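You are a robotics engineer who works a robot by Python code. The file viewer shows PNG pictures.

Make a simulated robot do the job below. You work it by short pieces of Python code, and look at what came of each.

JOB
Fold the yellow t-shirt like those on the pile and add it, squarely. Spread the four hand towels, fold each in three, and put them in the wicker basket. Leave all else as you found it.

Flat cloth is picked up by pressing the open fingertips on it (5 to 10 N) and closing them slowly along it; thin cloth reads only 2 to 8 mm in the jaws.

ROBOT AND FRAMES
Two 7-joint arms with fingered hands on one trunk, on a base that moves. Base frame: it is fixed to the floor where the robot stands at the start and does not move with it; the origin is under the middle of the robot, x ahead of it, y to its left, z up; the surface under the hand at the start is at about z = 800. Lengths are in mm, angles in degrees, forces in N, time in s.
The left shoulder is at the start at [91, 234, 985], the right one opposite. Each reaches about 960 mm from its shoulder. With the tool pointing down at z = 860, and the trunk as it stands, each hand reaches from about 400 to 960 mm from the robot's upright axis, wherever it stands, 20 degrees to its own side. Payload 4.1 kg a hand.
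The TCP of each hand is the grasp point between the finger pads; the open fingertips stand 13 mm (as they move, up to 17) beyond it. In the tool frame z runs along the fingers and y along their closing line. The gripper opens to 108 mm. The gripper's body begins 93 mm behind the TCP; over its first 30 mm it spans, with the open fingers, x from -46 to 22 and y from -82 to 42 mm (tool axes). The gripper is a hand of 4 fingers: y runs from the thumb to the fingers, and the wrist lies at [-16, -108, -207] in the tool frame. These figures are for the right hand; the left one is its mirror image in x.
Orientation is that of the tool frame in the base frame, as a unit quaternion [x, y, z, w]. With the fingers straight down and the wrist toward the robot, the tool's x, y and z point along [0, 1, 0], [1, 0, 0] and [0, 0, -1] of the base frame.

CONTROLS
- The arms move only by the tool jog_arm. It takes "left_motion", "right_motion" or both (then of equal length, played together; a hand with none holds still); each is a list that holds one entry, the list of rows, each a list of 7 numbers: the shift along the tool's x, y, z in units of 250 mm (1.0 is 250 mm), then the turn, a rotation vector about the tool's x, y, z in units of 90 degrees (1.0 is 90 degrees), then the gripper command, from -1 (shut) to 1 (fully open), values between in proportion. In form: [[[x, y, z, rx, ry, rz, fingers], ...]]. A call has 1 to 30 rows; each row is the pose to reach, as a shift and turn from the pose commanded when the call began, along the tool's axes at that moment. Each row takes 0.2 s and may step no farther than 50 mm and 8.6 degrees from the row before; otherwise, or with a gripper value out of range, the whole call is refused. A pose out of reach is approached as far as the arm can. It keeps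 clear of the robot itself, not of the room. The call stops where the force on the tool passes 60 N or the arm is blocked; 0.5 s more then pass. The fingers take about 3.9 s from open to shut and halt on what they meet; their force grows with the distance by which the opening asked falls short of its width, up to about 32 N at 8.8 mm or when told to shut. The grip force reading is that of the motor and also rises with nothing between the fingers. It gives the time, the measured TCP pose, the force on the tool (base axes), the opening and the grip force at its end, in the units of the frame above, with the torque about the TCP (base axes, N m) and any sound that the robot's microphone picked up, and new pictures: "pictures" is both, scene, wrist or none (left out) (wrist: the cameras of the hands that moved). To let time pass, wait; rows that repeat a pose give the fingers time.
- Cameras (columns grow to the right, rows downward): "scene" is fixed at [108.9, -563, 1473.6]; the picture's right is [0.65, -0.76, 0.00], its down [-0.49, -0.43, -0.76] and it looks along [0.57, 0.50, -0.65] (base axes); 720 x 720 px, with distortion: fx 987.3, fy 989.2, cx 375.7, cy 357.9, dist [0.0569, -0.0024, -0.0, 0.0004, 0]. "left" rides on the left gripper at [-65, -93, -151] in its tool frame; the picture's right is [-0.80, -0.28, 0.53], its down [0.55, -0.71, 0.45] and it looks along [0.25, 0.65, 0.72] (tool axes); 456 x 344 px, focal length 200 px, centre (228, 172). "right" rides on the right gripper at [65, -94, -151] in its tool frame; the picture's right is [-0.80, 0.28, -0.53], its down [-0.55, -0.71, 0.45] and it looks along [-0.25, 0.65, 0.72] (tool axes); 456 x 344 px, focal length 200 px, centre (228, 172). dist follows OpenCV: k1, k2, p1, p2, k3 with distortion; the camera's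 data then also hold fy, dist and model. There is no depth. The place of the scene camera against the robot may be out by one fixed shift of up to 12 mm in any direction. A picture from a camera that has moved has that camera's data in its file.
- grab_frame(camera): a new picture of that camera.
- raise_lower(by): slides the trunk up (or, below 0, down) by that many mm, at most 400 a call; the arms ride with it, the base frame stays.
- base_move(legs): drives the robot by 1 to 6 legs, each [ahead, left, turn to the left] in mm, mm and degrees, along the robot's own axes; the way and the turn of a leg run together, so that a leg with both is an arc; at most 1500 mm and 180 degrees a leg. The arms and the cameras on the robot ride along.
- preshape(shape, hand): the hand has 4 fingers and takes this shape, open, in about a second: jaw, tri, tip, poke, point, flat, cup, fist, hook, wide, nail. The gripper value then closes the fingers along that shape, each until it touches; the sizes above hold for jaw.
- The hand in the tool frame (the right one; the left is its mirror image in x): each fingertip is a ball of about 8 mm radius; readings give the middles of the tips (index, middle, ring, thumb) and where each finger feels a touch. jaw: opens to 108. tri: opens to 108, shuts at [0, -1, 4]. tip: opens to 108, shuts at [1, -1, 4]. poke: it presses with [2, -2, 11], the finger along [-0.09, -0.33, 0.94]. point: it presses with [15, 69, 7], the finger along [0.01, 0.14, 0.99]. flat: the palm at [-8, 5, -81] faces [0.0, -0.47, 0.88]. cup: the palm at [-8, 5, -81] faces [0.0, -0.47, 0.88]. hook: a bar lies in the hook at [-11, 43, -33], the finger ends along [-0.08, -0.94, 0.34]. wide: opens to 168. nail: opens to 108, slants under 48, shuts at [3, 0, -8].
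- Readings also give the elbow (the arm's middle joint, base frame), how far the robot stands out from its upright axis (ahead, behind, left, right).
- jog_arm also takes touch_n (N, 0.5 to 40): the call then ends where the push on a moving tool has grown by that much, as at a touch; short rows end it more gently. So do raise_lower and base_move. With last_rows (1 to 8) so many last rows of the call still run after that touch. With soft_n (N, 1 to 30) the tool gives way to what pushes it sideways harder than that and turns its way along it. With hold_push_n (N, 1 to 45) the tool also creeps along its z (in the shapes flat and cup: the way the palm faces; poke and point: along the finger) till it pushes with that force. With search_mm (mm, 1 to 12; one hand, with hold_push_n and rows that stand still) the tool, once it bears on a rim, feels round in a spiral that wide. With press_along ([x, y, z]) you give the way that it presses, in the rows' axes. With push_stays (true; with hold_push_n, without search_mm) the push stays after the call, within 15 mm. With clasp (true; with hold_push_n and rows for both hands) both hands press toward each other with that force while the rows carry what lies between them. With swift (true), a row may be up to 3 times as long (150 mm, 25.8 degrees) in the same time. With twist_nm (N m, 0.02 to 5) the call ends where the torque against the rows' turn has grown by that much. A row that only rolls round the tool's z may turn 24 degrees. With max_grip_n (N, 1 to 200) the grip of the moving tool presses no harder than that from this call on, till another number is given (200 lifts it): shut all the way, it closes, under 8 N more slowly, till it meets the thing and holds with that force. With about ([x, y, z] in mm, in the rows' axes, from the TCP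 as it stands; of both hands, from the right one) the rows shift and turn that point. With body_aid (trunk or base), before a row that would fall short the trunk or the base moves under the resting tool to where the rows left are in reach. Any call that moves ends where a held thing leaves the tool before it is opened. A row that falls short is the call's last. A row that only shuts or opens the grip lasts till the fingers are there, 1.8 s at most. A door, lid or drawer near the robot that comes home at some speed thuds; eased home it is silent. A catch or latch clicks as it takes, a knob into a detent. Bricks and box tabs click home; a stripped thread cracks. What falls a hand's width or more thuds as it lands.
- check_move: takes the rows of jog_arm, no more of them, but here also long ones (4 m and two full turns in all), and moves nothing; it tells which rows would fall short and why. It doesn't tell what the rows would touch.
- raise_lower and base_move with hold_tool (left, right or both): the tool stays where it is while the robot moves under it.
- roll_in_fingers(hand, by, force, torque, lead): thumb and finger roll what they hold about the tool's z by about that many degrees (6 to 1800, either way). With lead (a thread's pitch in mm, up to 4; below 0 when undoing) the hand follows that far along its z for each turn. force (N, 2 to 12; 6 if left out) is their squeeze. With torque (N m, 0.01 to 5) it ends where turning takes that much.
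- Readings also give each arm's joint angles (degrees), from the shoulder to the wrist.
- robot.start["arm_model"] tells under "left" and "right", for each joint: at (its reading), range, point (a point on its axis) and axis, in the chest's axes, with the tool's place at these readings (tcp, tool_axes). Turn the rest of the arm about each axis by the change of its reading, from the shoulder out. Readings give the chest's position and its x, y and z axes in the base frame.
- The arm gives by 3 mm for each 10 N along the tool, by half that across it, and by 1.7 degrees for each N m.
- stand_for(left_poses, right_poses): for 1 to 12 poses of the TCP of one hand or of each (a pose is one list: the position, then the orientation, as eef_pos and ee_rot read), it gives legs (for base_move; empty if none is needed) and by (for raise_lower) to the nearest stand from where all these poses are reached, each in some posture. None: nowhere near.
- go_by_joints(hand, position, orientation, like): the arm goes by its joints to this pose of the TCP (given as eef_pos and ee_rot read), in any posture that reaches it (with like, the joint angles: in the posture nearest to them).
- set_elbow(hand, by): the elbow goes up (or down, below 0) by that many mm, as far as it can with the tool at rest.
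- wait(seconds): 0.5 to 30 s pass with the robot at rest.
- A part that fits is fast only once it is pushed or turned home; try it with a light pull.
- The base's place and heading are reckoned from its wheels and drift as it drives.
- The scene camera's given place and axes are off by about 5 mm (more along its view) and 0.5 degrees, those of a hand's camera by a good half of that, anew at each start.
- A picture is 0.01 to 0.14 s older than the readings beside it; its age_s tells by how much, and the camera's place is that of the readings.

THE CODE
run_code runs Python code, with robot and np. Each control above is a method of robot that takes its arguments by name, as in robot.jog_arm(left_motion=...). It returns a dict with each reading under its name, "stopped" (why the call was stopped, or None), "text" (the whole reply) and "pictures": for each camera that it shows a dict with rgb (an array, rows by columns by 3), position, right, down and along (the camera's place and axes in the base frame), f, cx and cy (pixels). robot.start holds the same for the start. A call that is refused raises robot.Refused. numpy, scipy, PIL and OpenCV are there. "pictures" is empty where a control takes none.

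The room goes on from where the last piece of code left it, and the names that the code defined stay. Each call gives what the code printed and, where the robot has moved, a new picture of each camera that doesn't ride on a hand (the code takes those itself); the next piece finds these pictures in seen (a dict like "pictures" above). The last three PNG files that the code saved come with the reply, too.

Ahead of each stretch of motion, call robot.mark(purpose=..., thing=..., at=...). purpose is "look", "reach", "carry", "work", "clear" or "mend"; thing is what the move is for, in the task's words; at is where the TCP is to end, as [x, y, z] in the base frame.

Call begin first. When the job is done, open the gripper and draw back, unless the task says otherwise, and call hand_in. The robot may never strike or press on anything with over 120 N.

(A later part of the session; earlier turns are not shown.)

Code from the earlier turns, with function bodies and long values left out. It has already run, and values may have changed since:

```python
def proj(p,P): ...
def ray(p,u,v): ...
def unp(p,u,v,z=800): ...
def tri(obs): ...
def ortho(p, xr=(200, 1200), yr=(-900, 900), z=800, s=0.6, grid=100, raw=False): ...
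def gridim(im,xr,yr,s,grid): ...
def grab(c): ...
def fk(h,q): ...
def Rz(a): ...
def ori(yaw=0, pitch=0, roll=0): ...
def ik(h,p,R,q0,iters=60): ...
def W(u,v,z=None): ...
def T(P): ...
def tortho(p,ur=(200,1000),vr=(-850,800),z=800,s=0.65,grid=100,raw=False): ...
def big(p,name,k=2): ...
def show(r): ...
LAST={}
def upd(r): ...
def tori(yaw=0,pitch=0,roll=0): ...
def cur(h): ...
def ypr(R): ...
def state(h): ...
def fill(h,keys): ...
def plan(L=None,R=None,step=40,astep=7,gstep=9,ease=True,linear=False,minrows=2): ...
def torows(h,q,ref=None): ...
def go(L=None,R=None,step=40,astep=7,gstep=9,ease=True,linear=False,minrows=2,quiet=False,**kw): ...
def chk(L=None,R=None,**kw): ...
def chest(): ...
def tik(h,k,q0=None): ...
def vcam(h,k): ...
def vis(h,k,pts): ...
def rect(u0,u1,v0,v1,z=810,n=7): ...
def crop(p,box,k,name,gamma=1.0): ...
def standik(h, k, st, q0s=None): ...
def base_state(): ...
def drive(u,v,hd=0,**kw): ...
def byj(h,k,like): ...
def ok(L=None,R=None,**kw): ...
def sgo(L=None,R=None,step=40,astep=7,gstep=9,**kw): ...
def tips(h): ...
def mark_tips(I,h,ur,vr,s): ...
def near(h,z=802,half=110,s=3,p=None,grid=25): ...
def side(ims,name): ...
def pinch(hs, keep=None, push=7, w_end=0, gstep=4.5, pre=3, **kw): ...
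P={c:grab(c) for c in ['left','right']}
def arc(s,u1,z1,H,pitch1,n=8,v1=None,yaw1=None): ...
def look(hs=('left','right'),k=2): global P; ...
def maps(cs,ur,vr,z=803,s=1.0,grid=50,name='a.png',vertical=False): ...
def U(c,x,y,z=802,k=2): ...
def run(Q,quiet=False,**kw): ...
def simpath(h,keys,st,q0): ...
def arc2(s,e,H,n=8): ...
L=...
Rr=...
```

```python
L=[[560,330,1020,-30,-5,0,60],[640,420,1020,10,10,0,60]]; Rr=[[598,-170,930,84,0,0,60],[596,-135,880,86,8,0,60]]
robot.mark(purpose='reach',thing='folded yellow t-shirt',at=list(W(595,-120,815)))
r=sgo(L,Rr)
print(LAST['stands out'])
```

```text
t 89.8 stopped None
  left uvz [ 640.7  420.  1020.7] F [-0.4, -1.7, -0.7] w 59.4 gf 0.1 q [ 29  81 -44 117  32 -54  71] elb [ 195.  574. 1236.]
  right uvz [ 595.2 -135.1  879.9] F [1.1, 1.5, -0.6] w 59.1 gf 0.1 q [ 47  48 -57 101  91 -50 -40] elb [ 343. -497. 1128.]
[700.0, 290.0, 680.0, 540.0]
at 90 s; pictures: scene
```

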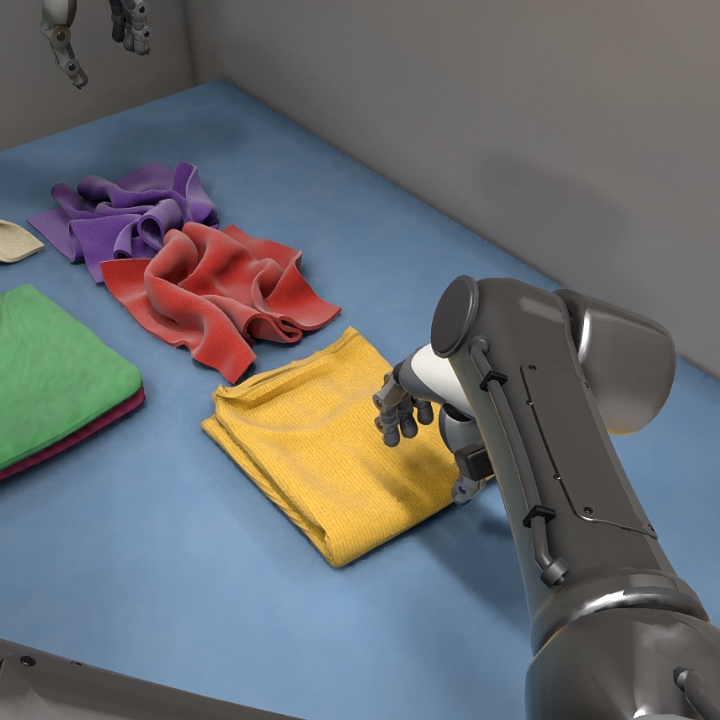

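```python
def probe(L=None,R=None):
    a={}
    for h,ks in (('left',L),('right',R)):
        if ks: a[h+'_motion']=[torows(h,fill(h,ks)[1:])]
    t=robot.check_move(**a)['text']; print(t); return t
path=[[595,-115,815,86,10,0,0],[598,-60,930,86,0,0],[600,40,1060,90,-20,0],[570,120,1110,120,-33,0],[500,220,1115,165,-35,0],[430,310,1110,215,-35,0],[385,360,1090,260,-35,0],[381,372,1060,274,-35,0],[390,260,950,274,-30,0],[398,165,865,274,-25,0]]
probe(None,path)
```

```text
right hand would fall short: row 7, 8 (row 7: the arm would meet the other arm; short by 50.0 mm and 34.0 degrees; another posture of the arm reaches the last pose; with body_aid the robot looks for a place from which the rows are in reach)
right fingertips at the last pose, as now bent (base frame): [[424.0, 68.0, 846.0], [406.0, 70.0, 846.0], [387.0, 69.0, 850.0], [417.0, 137.0, 879.0]]
at 90 s; pictures: scene
```

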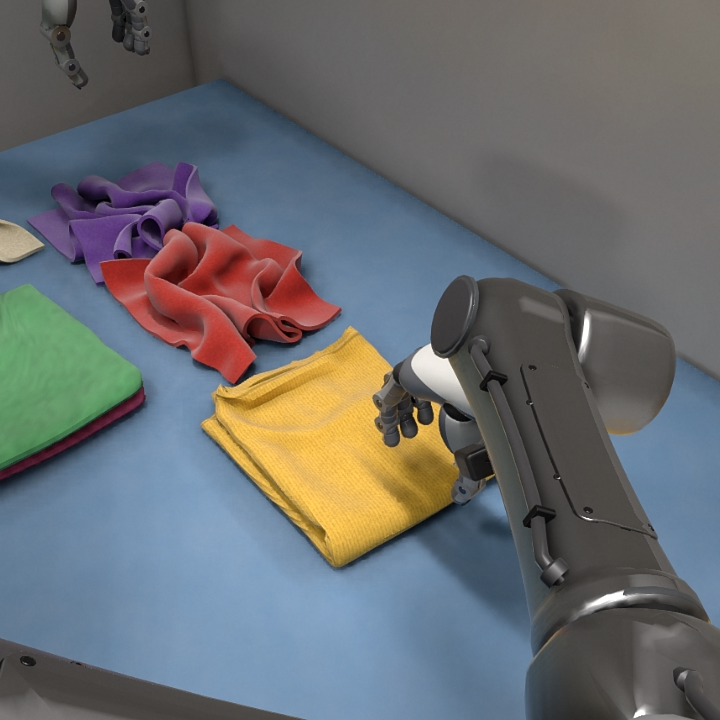

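```python
for park in ([680,600,950,25,25,0,60],[720,620,930,30,30,0,60]):
    print(park,*[np.round(x) for x in tik('left',park)])
    probe([park]*len(path),path)
```

```text
[680, 600, 950, 25, 25, 0, 60] [ 16.  70. -36.  87.   3. -36.  85.] 0.0 [ 173.  563. 1153.] [ 505.  536. 1092.]
right hand would fall short: row 8, 9, 10 (row 8: the arm would meet the robot's body; short by 3.0 mm and 28.0 degrees; another posture of the arm reaches the last pose; with body_aid the robot looks for a place from which the rows are in reach)
left fingertips at the last pose, as now bent (base frame): [[802.0, 489.0, 963.0], [796.0, 506.0, 964.0], [790.0, 524.0, 968.0], [731.0, 483.0, 933.0]]
right fingertips at the last pose, as now bent (base frame): [[424.0, 68.0, 846.0], [406.0, 70.0, 846.0], [387.0, 69.0, 850.0], [417.0, 137.0, 879.0]]
[720, 620, 930, 30, 30, 0, 60] [ 21.  61. -34.  74.  -8. -35.  88.] 0.0 [ 208.  530. 1108.] [ 541.  536. 1055.]
right hand would fall short: row 8, 9, 10 (row 8: the arm would meet the robot's body; short by 3.0 mm and 28.0 degrees; another posture of the arm reaches the last pose; with body_aid the robot looks for a place from which the rows are in reach)
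left fingertips at the last pose, as now bent (base frame): [[843.0, 506.0, 947.0], [835.0, 522.0, 947.0], [828.0, 540.0, 951.0], [776.0, 494.0, 910.0]]
right fingertips at the last pose, as now bent (base frame): [[424.0, 68.0, 846.0], [406.0, 70.0, 846.0], [387.0, 69.0, 850.0], [417.0, 137.0, 879.0]]
at 90 s; pictures: scene
```

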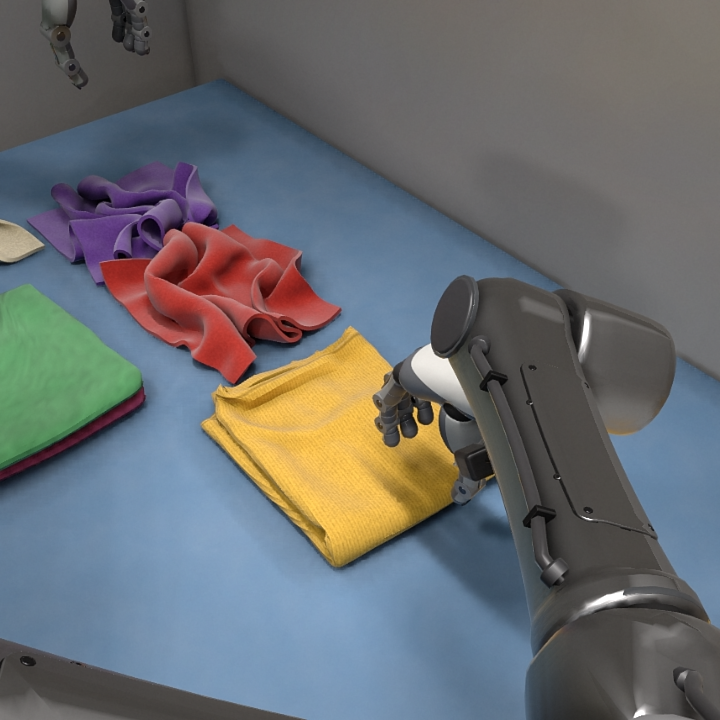

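```python
for du,dv,dz in [(0,130,0),(-50,130,0),(-50,170,0),(-50,150,60)]:
    print('base shift',du,dv,dz)
    pp=[[k[0]-du,k[1]-dv,k[2]-dz]+k[3:] for k in path]
    park=[720-du,620-dv,930-dz,30,30,0,60]
    t=probe([park]*len(pp),pp)
    print([np.round(x) for x in tik('left',park)])
```

```text
base shift 0 130 0
right hand would fall short: row 8, 9, 10 (row 8: joint 6, 7 at its end (1 is at the shoulder); short by 3.0 mm and 32.0 degrees; another posture of the arm reaches the last pose; with body_aid the robot looks for a place from which the rows are in reach)
left fingertips at the last pose, as now bent (base frame): [[823.0, 377.0, 946.0], [815.0, 394.0, 946.0], [807.0, 411.0, 950.0], [756.0, 366.0, 909.0]]
right fingertips at the last pose, as now bent (base frame): [[405.0, -61.0, 845.0], [386.0, -58.0, 846.0], [368.0, -59.0, 849.0], [397.0, 9.0, 879.0]]
[array([ 23.,  58., -42.,  89., -11., -55.,  92.]), np.float64(0.0), array([ 225.,  515., 1094.]), array([ 541.,  405., 1055.])]
base shift -50 130 0
right hand would fall short: row 8, 9, 10 (row 8: joint 6, 7 at its end (1 is at the shoulder); short by 2.0 mm and 23.0 degrees; another posture of the arm reaches the last pose; with body_aid the robot looks for a place from which the rows are in reach)
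left fingertips at the last pose, as now bent (base frame): [[872.0, 370.0, 946.0], [864.0, 386.0, 946.0], [857.0, 403.0, 950.0], [805.0, 358.0, 909.0]]
right fingertips at the last pose, as now bent (base frame): [[454.0, -68.0, 846.0], [435.0, -66.0, 846.0], [417.0, -67.0, 849.0], [447.0, 1.0, 879.0]]
[array([ 30.,  53., -43.,  78., -10., -50.,  89.]), np.float64(0.0), array([ 266.,  489., 1090.]), array([ 591.,  405., 1055.])]
base shift -50 170 0
right hand would fall short: row 8, 9, 10 (row 8: joint 6, 7 at its end (1 is at the shoulder); short by 2.0 mm and 25.0 degrees; another posture of the arm reaches the last pose; with body_aid the robot looks for a place from which the rows are in reach)
left fingertips at the last pose, as now bent (base frame): [[866.0, 330.0, 946.0], [858.0, 346.0, 946.0], [850.0, 364.0, 950.0], [799.0, 319.0, 909.0]]
right fingertips at the last pose, as now bent (base frame): [[448.0, -108.0, 845.0], [429.0, -105.0, 846.0], [411.0, -106.0, 849.0], [441.0, -39.0, 879.0]]
[array([ 31.,  51., -45.,  81., -11., -56.,  90.]), np.float64(0.0), array([ 275.,  479., 1084.]), array([ 591.,  366., 1055.])]
base shift -50 150 60
right hand would fall short: row 8, 9, 10 (row 8: joint 6, 7 at its end (1 is at the shoulder); short by 2.0 mm and 18.0 degrees; another posture of the arm reaches the last pose; with body_aid the robot looks for a place from which the rows are in reach)
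left fingertips at the last pose, as now bent (base frame): [[869.0, 350.0, 886.0], [861.0, 367.0, 886.0], [854.0, 384.0, 890.0], [802.0, 339.0, 849.0]]
right fingertips at the last pose, as now bent (base frame): [[451.0, -88.0, 785.0], [433.0, -85.0, 786.0], [414.0, -86.0, 789.0], [444.0, -19.0, 819.0]]
[array([ 29.,  47., -44.,  71., -18., -47.,  94.]), np.float64(0.0), array([ 269.,  459., 1056.]), array([591., 385., 995.])]
at 90 s; pictures: scene
```

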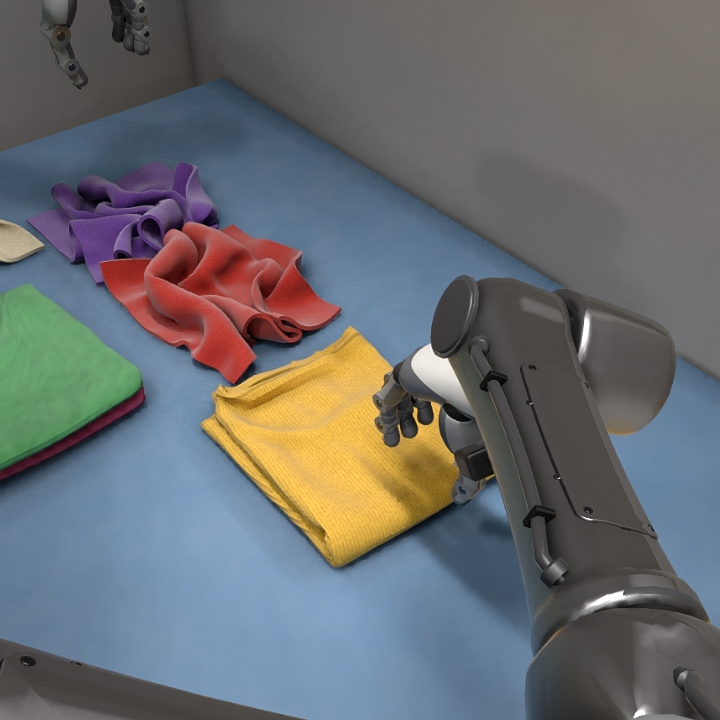

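```python
path2=[[596,-135,900,20,-20,0,60],[596,-125,890,-50,-25,0],[595,-118,860,-94,-18,0],[595,-115,815,-94,-12,0],[598,-70,920,-92,-25,0],[600,20,1040,-80,-32,0],[560,100,1100,-40,-33,0],[490,220,1110,15,-25,0],[420,320,1100,70,-10,0],[381,372,1060,94,0,0],[390,260,950,94,10,0],[398,165,865,94,22,0]]
for du,dv,dz in [(0,0,0),(0,0,80),(0,130,0),(0,130,80),(-40,150,60)]:
    print('base shift',du,dv,dz)
    pp=[[k[0]-du,k[1]-dv,k[2]-dz]+k[3:] for k in path2]
    park=[720-du,620-dv,930-dz,30,30,0,60]
    a={h+'_motion':[torows(h,fill(h,ks)[1:])] for h,ks in (('left',[park]*len(pp)),('right',pp))}
    print(robot.check_move(**a)['text'].split('\n')[0])
```

```text
base shift 0 0 0
every row is in reach
base shift 0 0 80
every row is in reach
base shift 0 130 0
every row is in reach
base shift 0 130 80
every row is in reach
base shift -40 150 60
every row is in reach
at 90 s; pictures: scene
```

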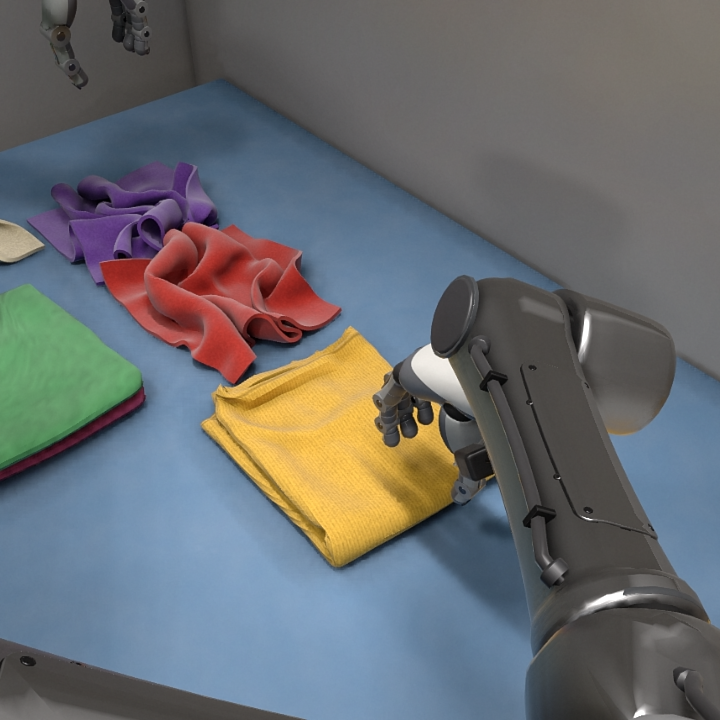

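```python
park=[720,600,940,28,28,0,60]
Rr=[[596,-132,895,20,-18,0,56],[596,-126,885,-50,-20,0,52],[595,-122,848,-94,-5,0,50]]
L=[[670,490,990,16,16,0,60],[700,560,960,23,23,0,60],park]
r=sgo(L,Rr,astep=8)
look(['right'])
side([near('right',z=812)],'a.png')
print(LAST['stands out'])
```

```text
t 95.4 stopped None
  left uvz [719.2 599.9 941. ] F [-0.9, -0.1, -1.6] w 59.4 gf 0.1 q [ 21  63 -35  79  -2 -38  84] elb [ 204.  536. 1122.]
  right uvz [ 595.3 -121.9  848.5] F [-1.3, -0.2, 1.8] w 50.7 gf 0.0 q [  58   23  -74   90   56 -116  170] elb [ 415. -332. 1108.]
[760.0, 290.0, 680.0, 360.0]
at 95 s; pictures: scene, r.png, a.png
```

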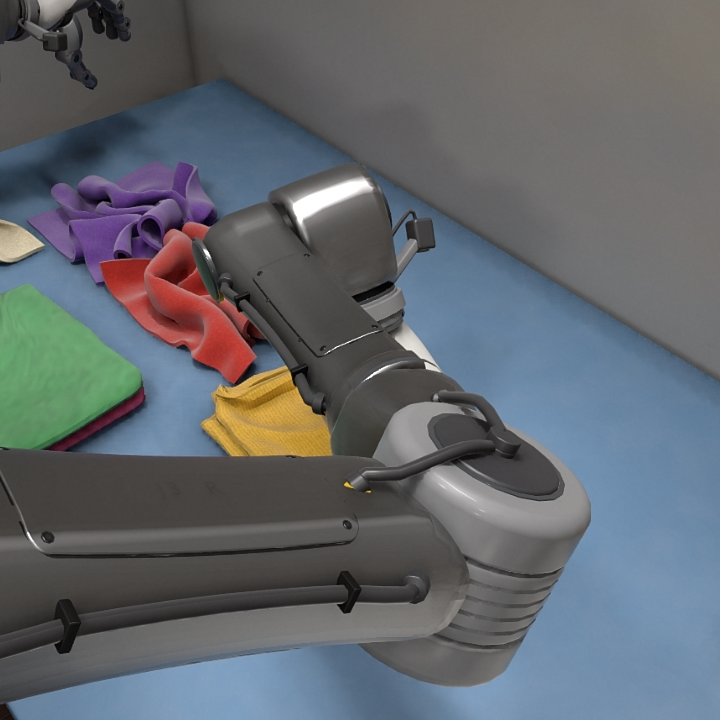

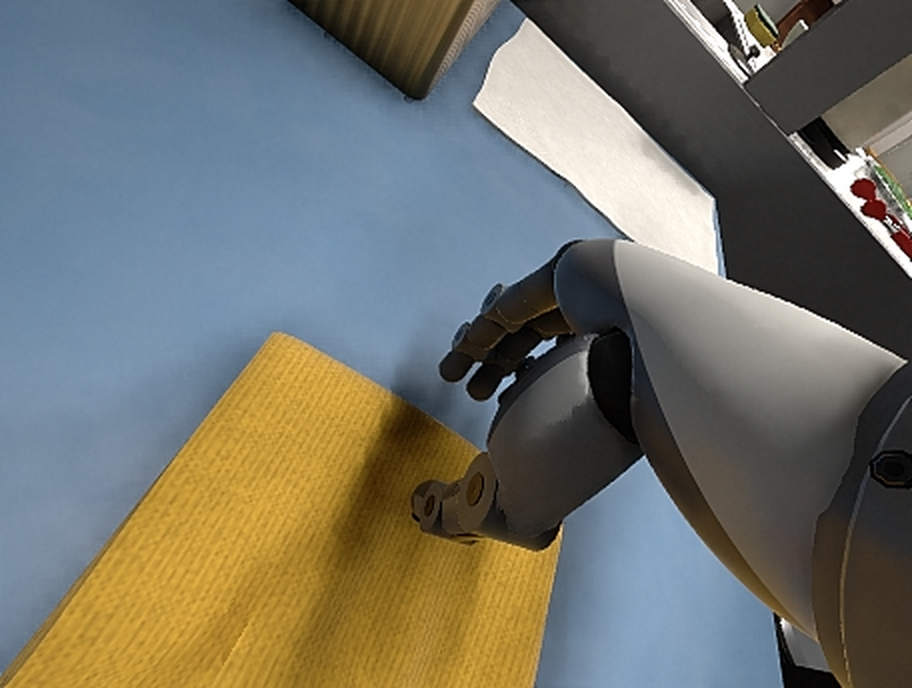

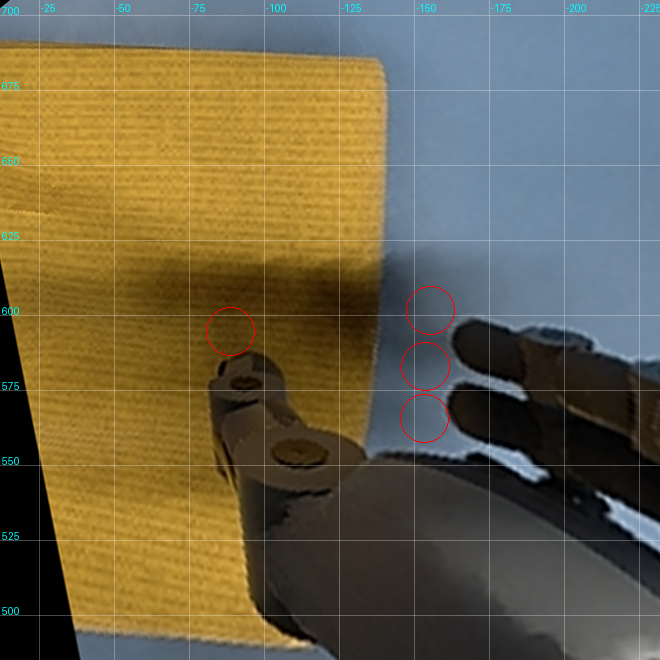

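```python
sgo(None,[[594,-120,820,-94,-3,0,50]],step=12)
r=pinch(['right'],{'right':-1},push=8,max_grip_n=24)
look(['right'])
print(state('right').round(1))
```

```text
t 96.8 stopped None
  left uvz [719.7 600.4 941.2] F [-0.6, -1.1, -2.3] w 59.4 gf 0.1 q [ 21  63 -35  79  -2 -38  84] elb [ 204.  536. 1122.]
  right uvz [ 593.8 -119.8  820. ] F [-0.1, -1.4, 0.0] w 50.4 gf 0.0 q [  57   20  -76   86   54 -114  169] elb [ 411. -316. 1096.]
t 100.7 stopped None
  left uvz [719.6 600.4 941.2] F [0.5, 0.5, -2.4] w 59.4 gf 0.0 q [ 21  63 -35  79  -2 -38  84] elb [ 204.  535. 1122.]
  right uvz [596.9 -97.3 814.4] F [-1.5, -1.2, 8.0] w 10.4 gf 23.8 q [  58   16  -77   81   53 -114  169] elb [ 413. -291. 1093.]
['left_fingertips: [[-8.1, 38.0, 4.7], [8.8, 36.7, 4.0], [27.4, 38.1, 0.5], [3.5, -37.5, 3.0]]', 'right_fingertips: [[7.3, 14.4, 4.6], [-9.7, 12.2, 3.6], [-26.7, 9.6, 0.1], [2.4, -2.6, -1.3]]']
[ 5.969e+02 -9.730e+01  8.144e+02 -9.390e+01 -2.800e+00  2.000e-01
  0.000e+00]
at 101 s; pictures: scene, r.png
```

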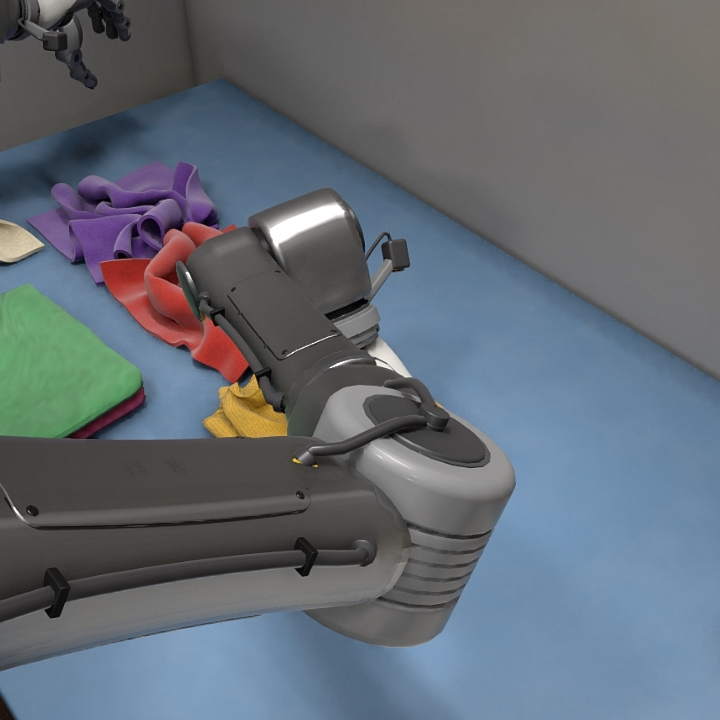

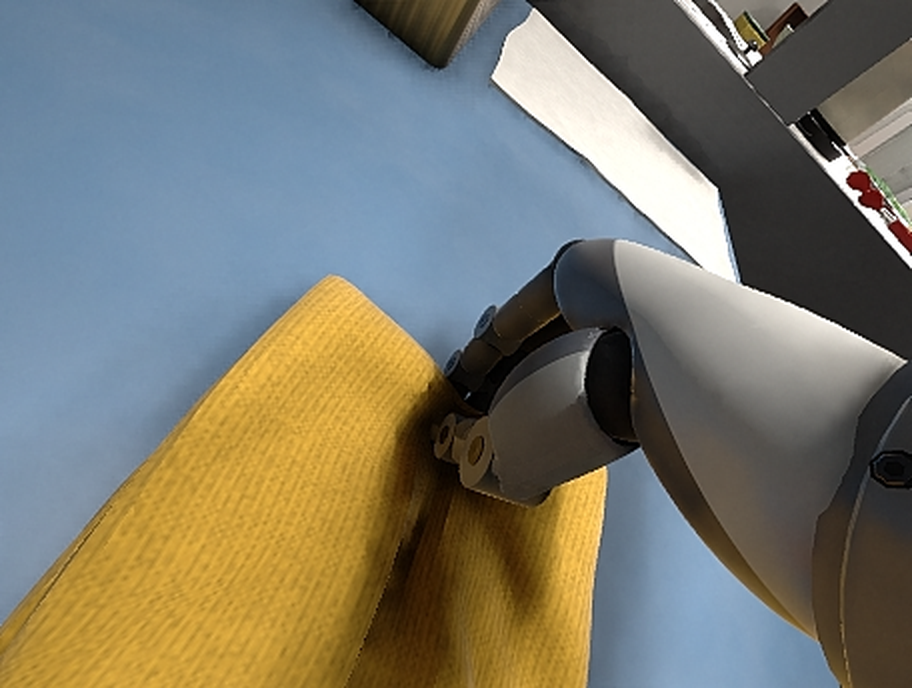

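```python
Rr=[[599,-85,860,-93,-12,0],[601,-40,940,-91,-25,0],[603,30,1030,-84,-32,0],[585,70,1090,-55,-33,0],[540,130,1110,-10,-28,0]]
robot.mark(purpose='carry',thing='folded yellow t-shirt to the pile',at=list(W(398,175,860)))
r=sgo(None,Rr,step=25,astep=6)
look(['right'])
```

```text
t 106.0 stopped None
  left uvz [719.8 600.4 941. ] F [-0.1, -0.4, -1.5] w 59.4 gf 0.1 q [ 21  63 -35  79  -2 -38  84] elb [ 204.  536. 1122.]
  right uvz [ 539.7  129.9 1112.3] F [-0.5, 1.3, -1.3] w 6.2 gf 24.3 q [ 90  16 -67  96  81 -98 105] elb [ 472. -227. 1306.]
at 106 s; pictures: scene, r.png
```

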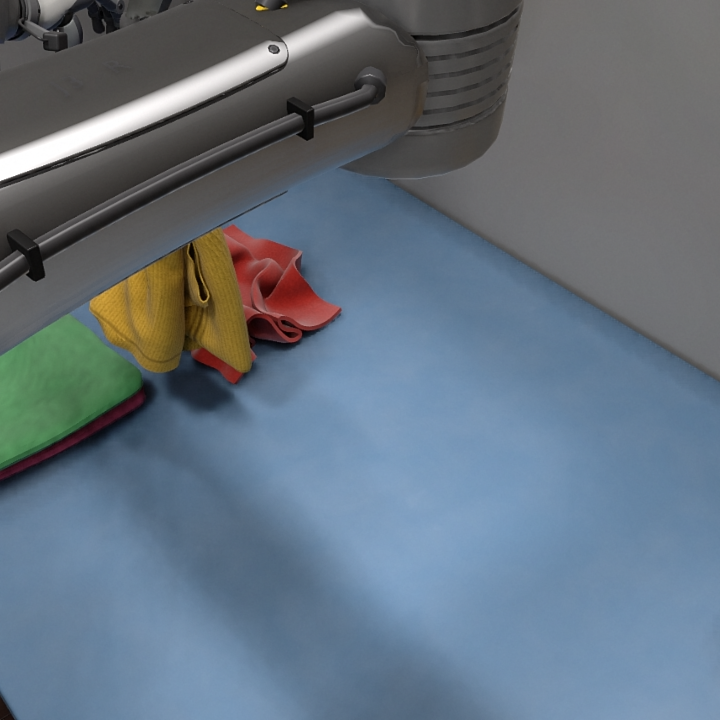

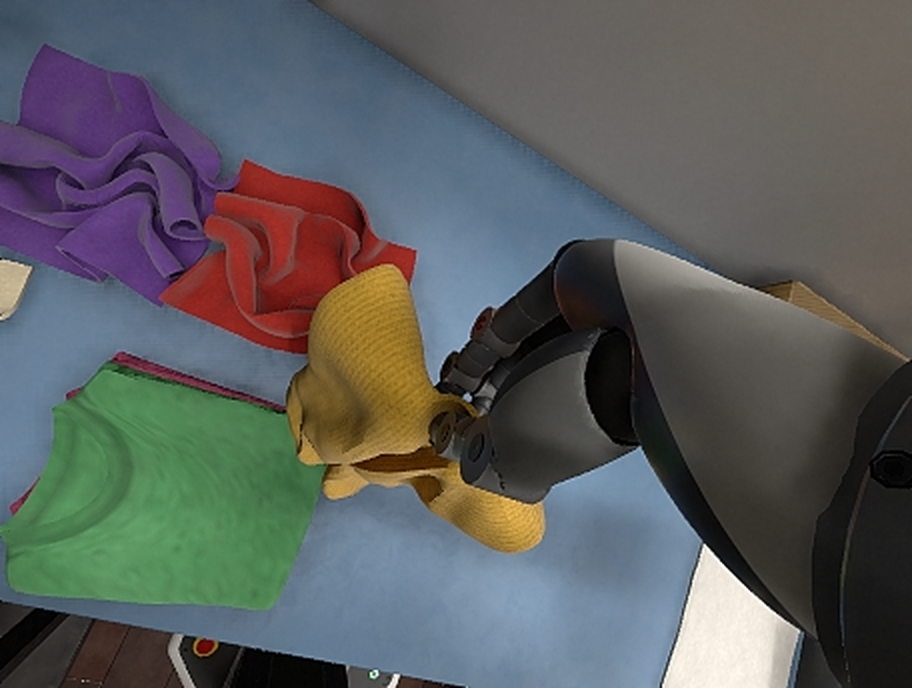

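```python
crop(P['scene'],(60,200,300,420),4,'a.png',0.8)
crop(P['right'],(120,110,300,290),5,'b.png',0.8)
PILEPIC=P['right']
tortho(P['right'],(250,550),(100,450),z=830,s=2.6,grid=25).save('c.png')
for z in (1060,1080,1100): print(z,U('right',400,268,z),U('right',535,545,z))
```

```text
1060 [ 614.  175. 1060.] [ 488.   30. 1060.]
1080 [ 607.  177. 1080.] [ 492.   44. 1080.]
1100 [ 601.  179. 1100.] [ 497.   59. 1100.]
at 106 s; pictures: a.png, b.png, c.png
```

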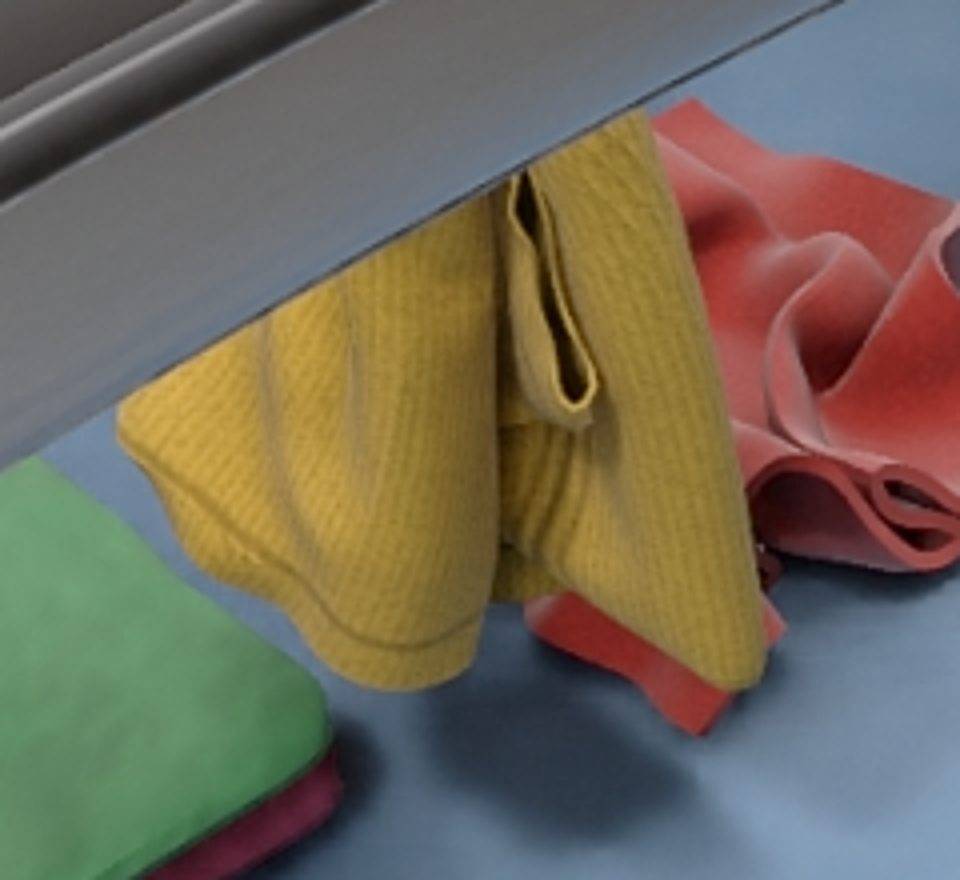

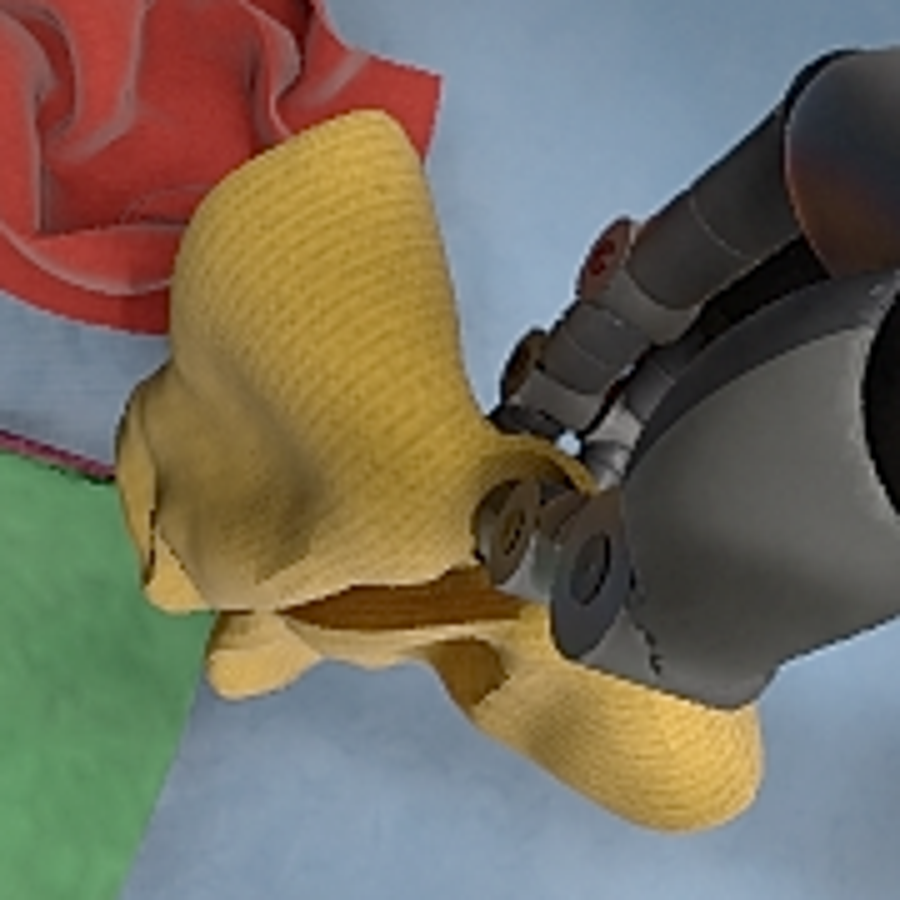

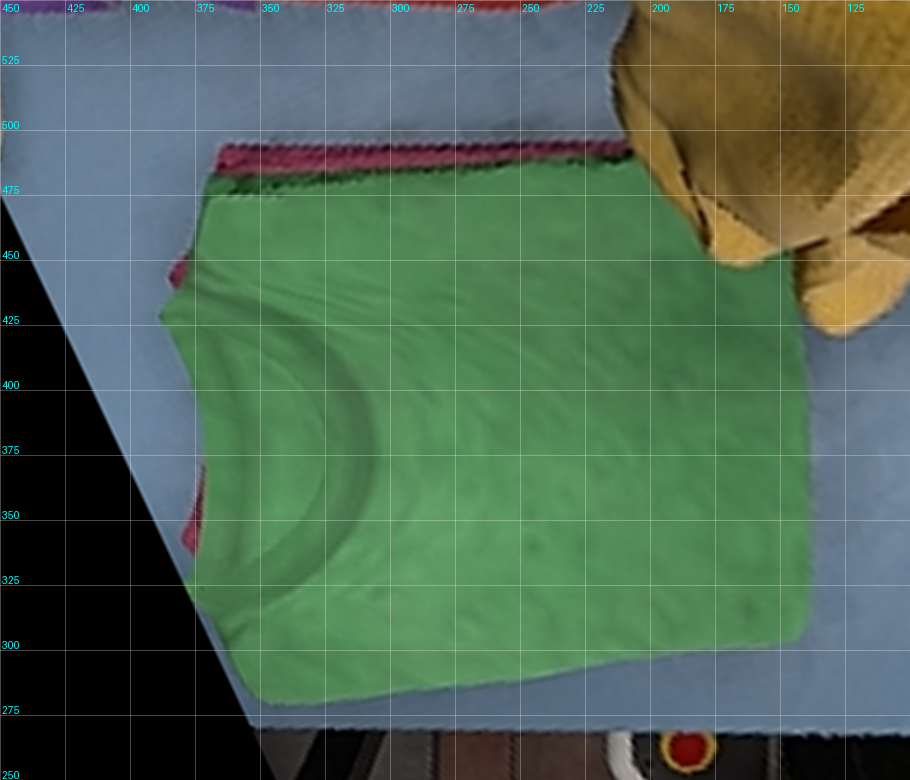

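```python
Rr=[[520,90,1105,40,-20,0],[505,40,1095,85,-12,0],[500,20,1085,112,-8,0]]
robot.mark(purpose='carry',thing='folded yellow t-shirt, turned collar up on the table',at=list(W(500,-190,835)))
r=sgo(None,Rr,step=25,astep=6)
look(['right'])
```

```text
t 111.0 stopped None
  left uvz [719.8 600.3 941.1] F [0.7, -0.2, -1.1] w 59.4 gf 0.0 q [ 21  63 -35  79  -2 -37  84] elb [ 204.  535. 1122.]
  right uvz [ 500.4   19.4 1085.6] F [1.9, 2.6, -1.5] w 3.9 gf 24.6 q [ 76  36 -60 114  98 -74 -21] elb [ 453. -377. 1258.]
at 111 s; pictures: scene, r.png
```

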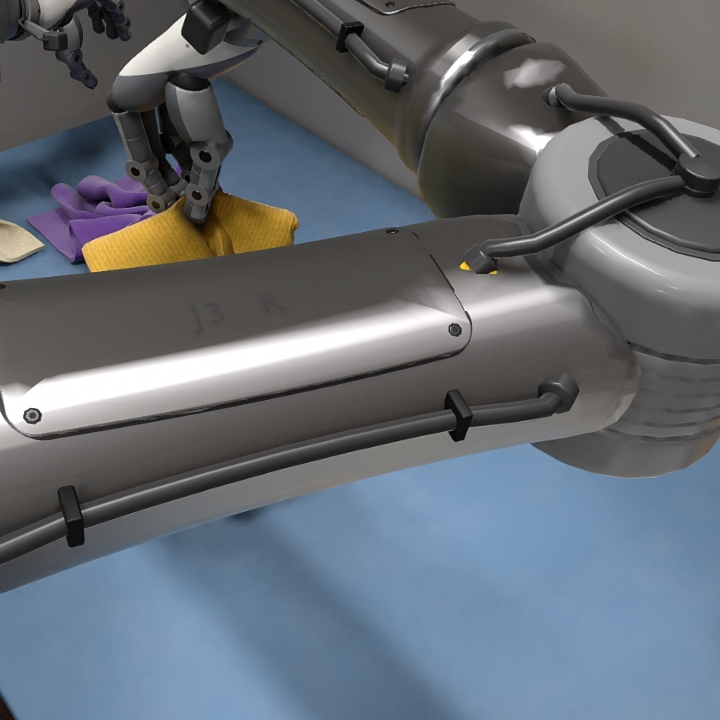

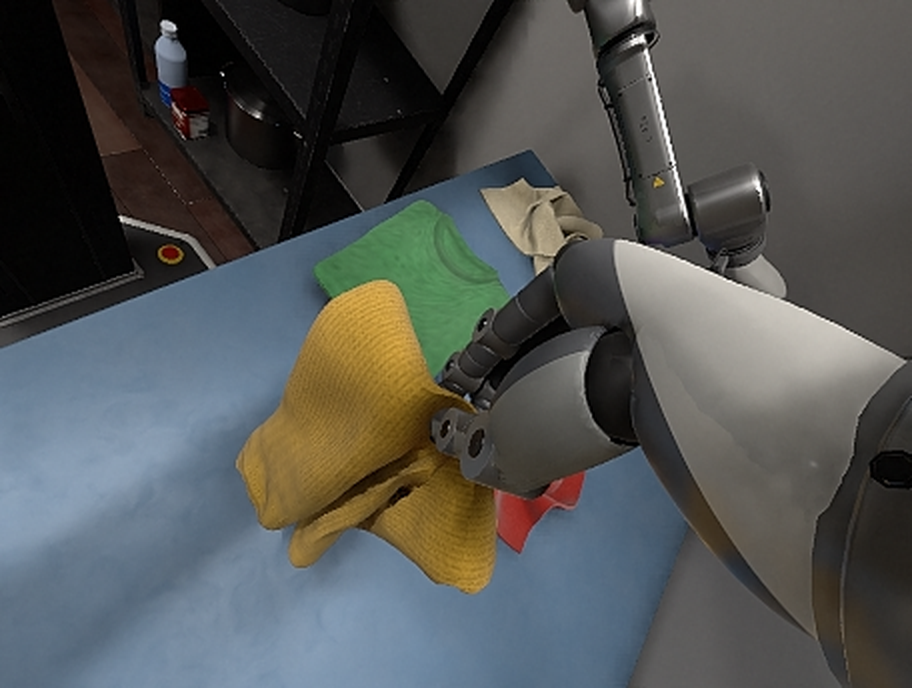

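```python
SHELFPIC=P['right']
def TR(*o):
    X,e=tri([(P[c],a/(1 if c=='scene' else 2),b/(1 if c=='scene' else 2)) for c,a,b in o]); return T(X).round(),np.round(e,1)
print(TR(('scene',85,247),('right',390,284)),TR(('scene',297,217),('right',480,588)))
print('shelf legs on floor?',U('right',287,238,0),U('right',150,112,0),U('right',287,238,800),U('right',345,0,1200), 'col',U('right',140,275,300))
```

```text
(array([ 422.,   57., 1062.]), array([0.1, 0.1])) (array([ 569.,   -7., 1060.]), array([1.9, 1.9]))
shelf legs on floor? [-142.  560.    0.] [-696.  447.    0.] [248. 156. 800.] [ 403.   -5. 1200.] col [-36.  85. 300.]
at 111 s; pictures: none, as the robot has not moved
```

```python
Rr=[[500,15,1060,122,-4,0],[500,-25,1015,128,2,0],[500,-100,945,128,8,0],[500,-180,878,126,13,0],[500,-240,838,122,15,0]]
r=sgo(None,Rr,step=22,astep=6)
look(['right'])
```

```text
t 116.2 stopped None
  left uvz [719.8 600.3 941. ] F [0.4, -0.2, -1.3] w 59.4 gf 0.0 q [ 21  63 -35  79  -2 -37  84] elb [ 204.  535. 1122.]
  right uvz [ 501.2 -239.5  837.1] F [0.2, 2.5, 0.2] w 1.4 gf 23.9 q [ 41  52 -52  91 117 -78 -91] elb [ 310. -523. 1120.]
at 116 s; pictures: scene, r.png
```

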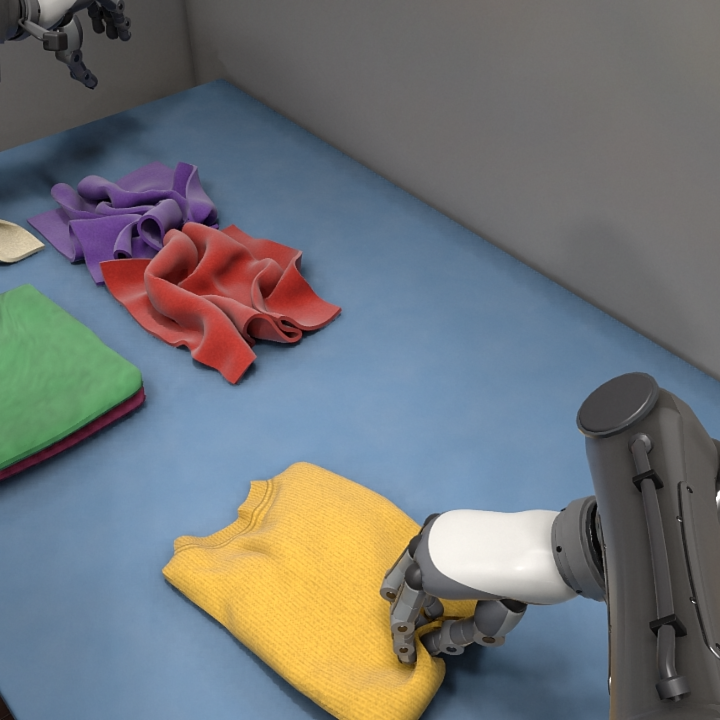

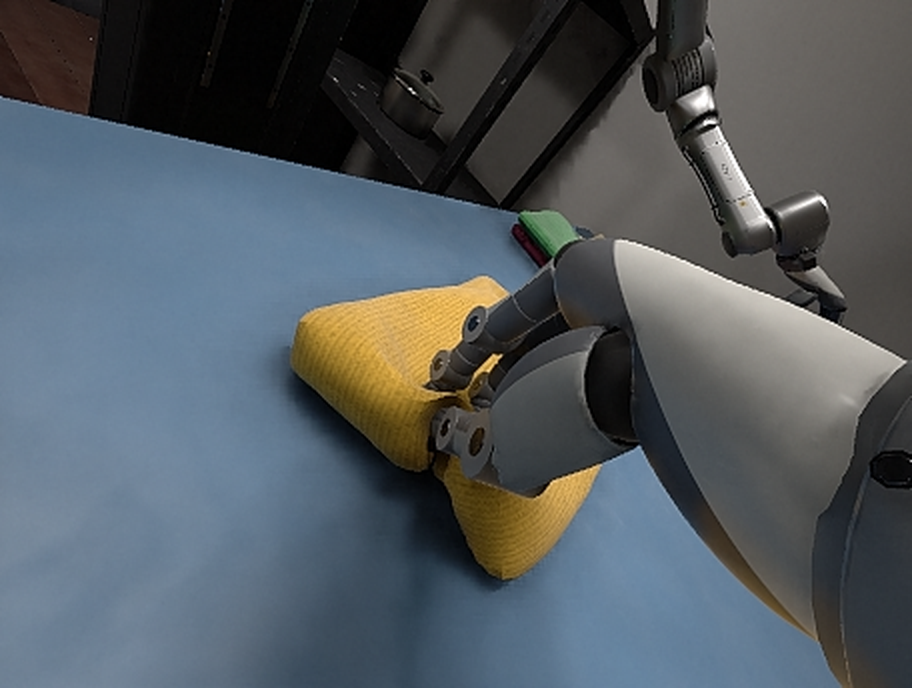

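```python
Rr=[[503,-246,838,120,10,0,34],[505,-255,875,112,4,0,40],[490,-270,990,85,-15,0,40]]
L=[[700,560,960,20,20,0,56],[640,420,1000,-15,5,0,46],[480,170,1000,-75,-12,0,40]]
robot.mark(purpose='clear',thing='folded yellow t-shirt',at=list(W(*Rr[-1][:3])))
r=sgo(L,Rr,step=[30,40,40],gstep=7)
look()
maps(['scene','left','right'],(350,650),(-320,60),z=820,s=1.2)
```

```text
t 121.5 stopped None
  left uvz [ 481.6  169.2 1000.1] F [2.1, -2.4, -0.3] w 39.8 gf 0.0 q [ 60  73 -68 136  79 -57   1] elb [ 302.  528. 1277.]
  right uvz [ 489.7 -269.7  989.4] F [1.5, 0.7, -1.6] w 39.2 gf 0.1 q [ 50  72 -56 130  86 -67 -19] elb [ 282. -591. 1243.]
at 122 s; pictures: scene, l.png, r.png, a.png
```

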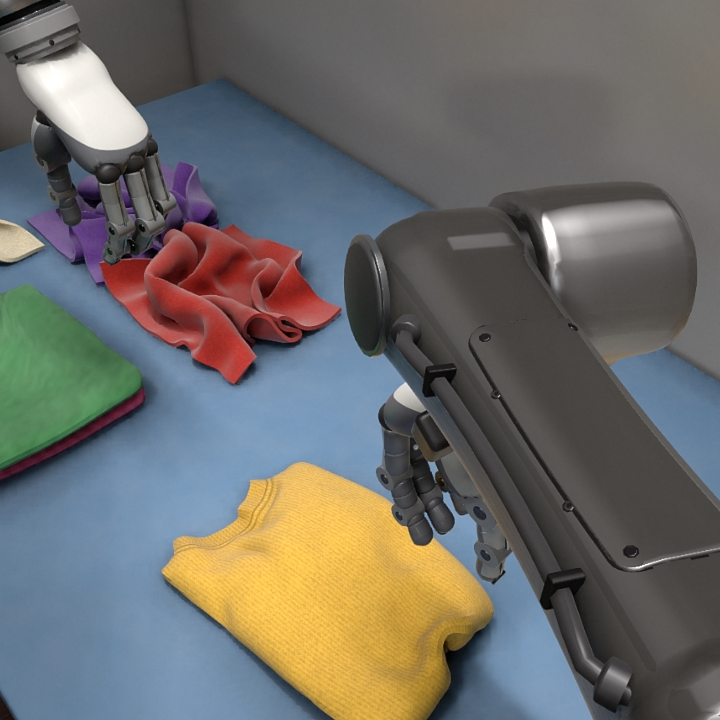

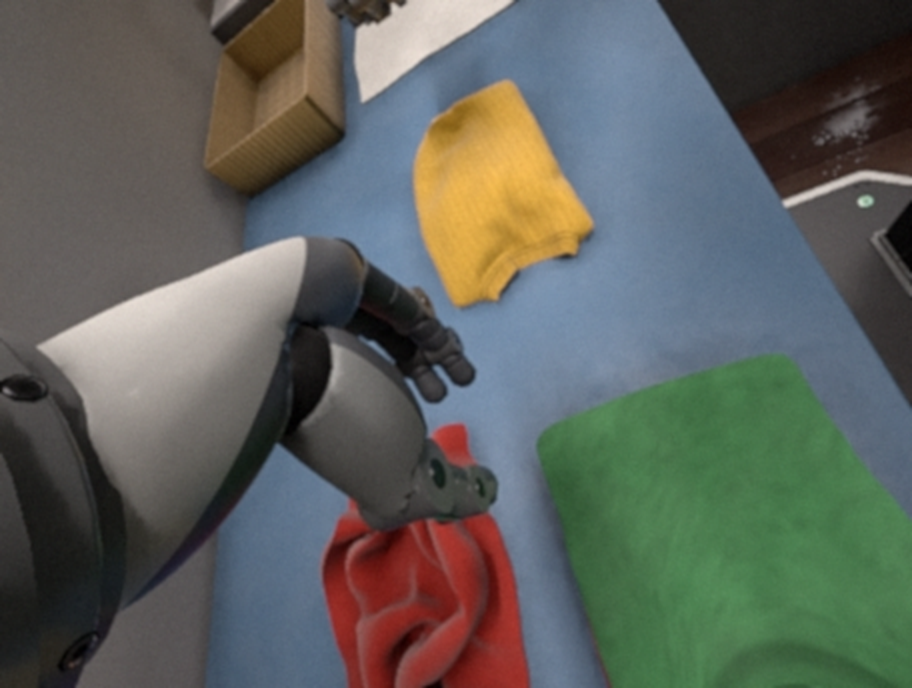

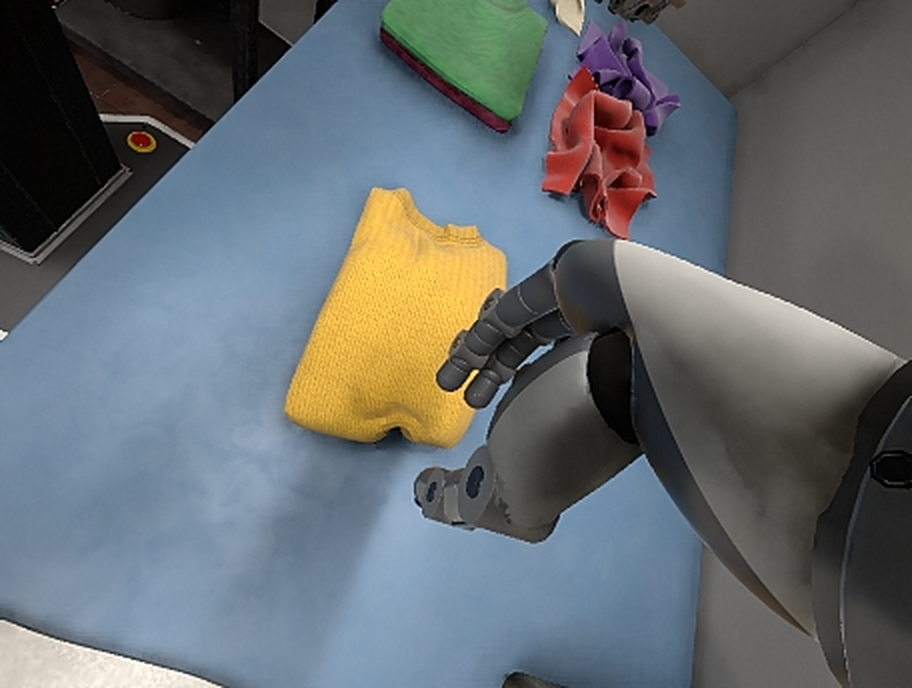

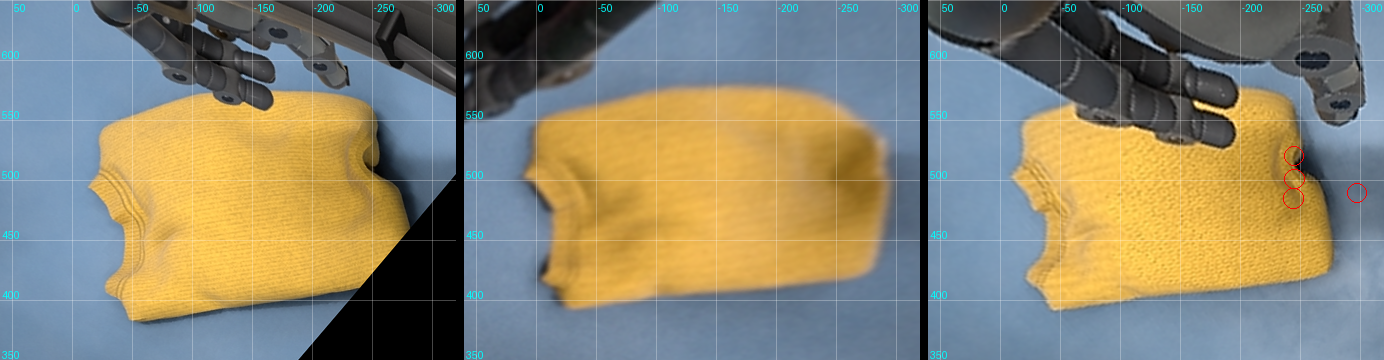

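```python
print('near sh',TR(('scene',163,572),('left',594,230),('right',372,188)))
print('far sh',TR(('scene',298,461),('left',455,306),('right',506,252)))
print('near tip',TR(('scene',175,541),('left',577,255),('right',406,189)))
print('far tip',TR(('scene',251,481),('left',498,300),('right',449,225)))
print('near fold',TR(('left',510,80),('right',285,413)))
crop(P['left'],(200,30,310,165),7,'a.png',0.7)
crop(P['scene'],(140,440,360,660),4,'b.png',0.8)
```

```text
near sh (array([391., -33., 801.]), array([2.6, 1.9, 2.5]))
far sh (array([552.,  -9., 807.]), array([5. , 2.6, 3.1]))
near tip (array([417., -12., 803.]), array([4.3, 1. , 5. ]))
far tip (array([497.,  -2., 797.]), array([ 6.9, 10.4, 16.8]))
near fold (array([ 423., -274.,  819.]), array([1.9, 1.9]))
at 122 s; pictures: a.png, b.png
```

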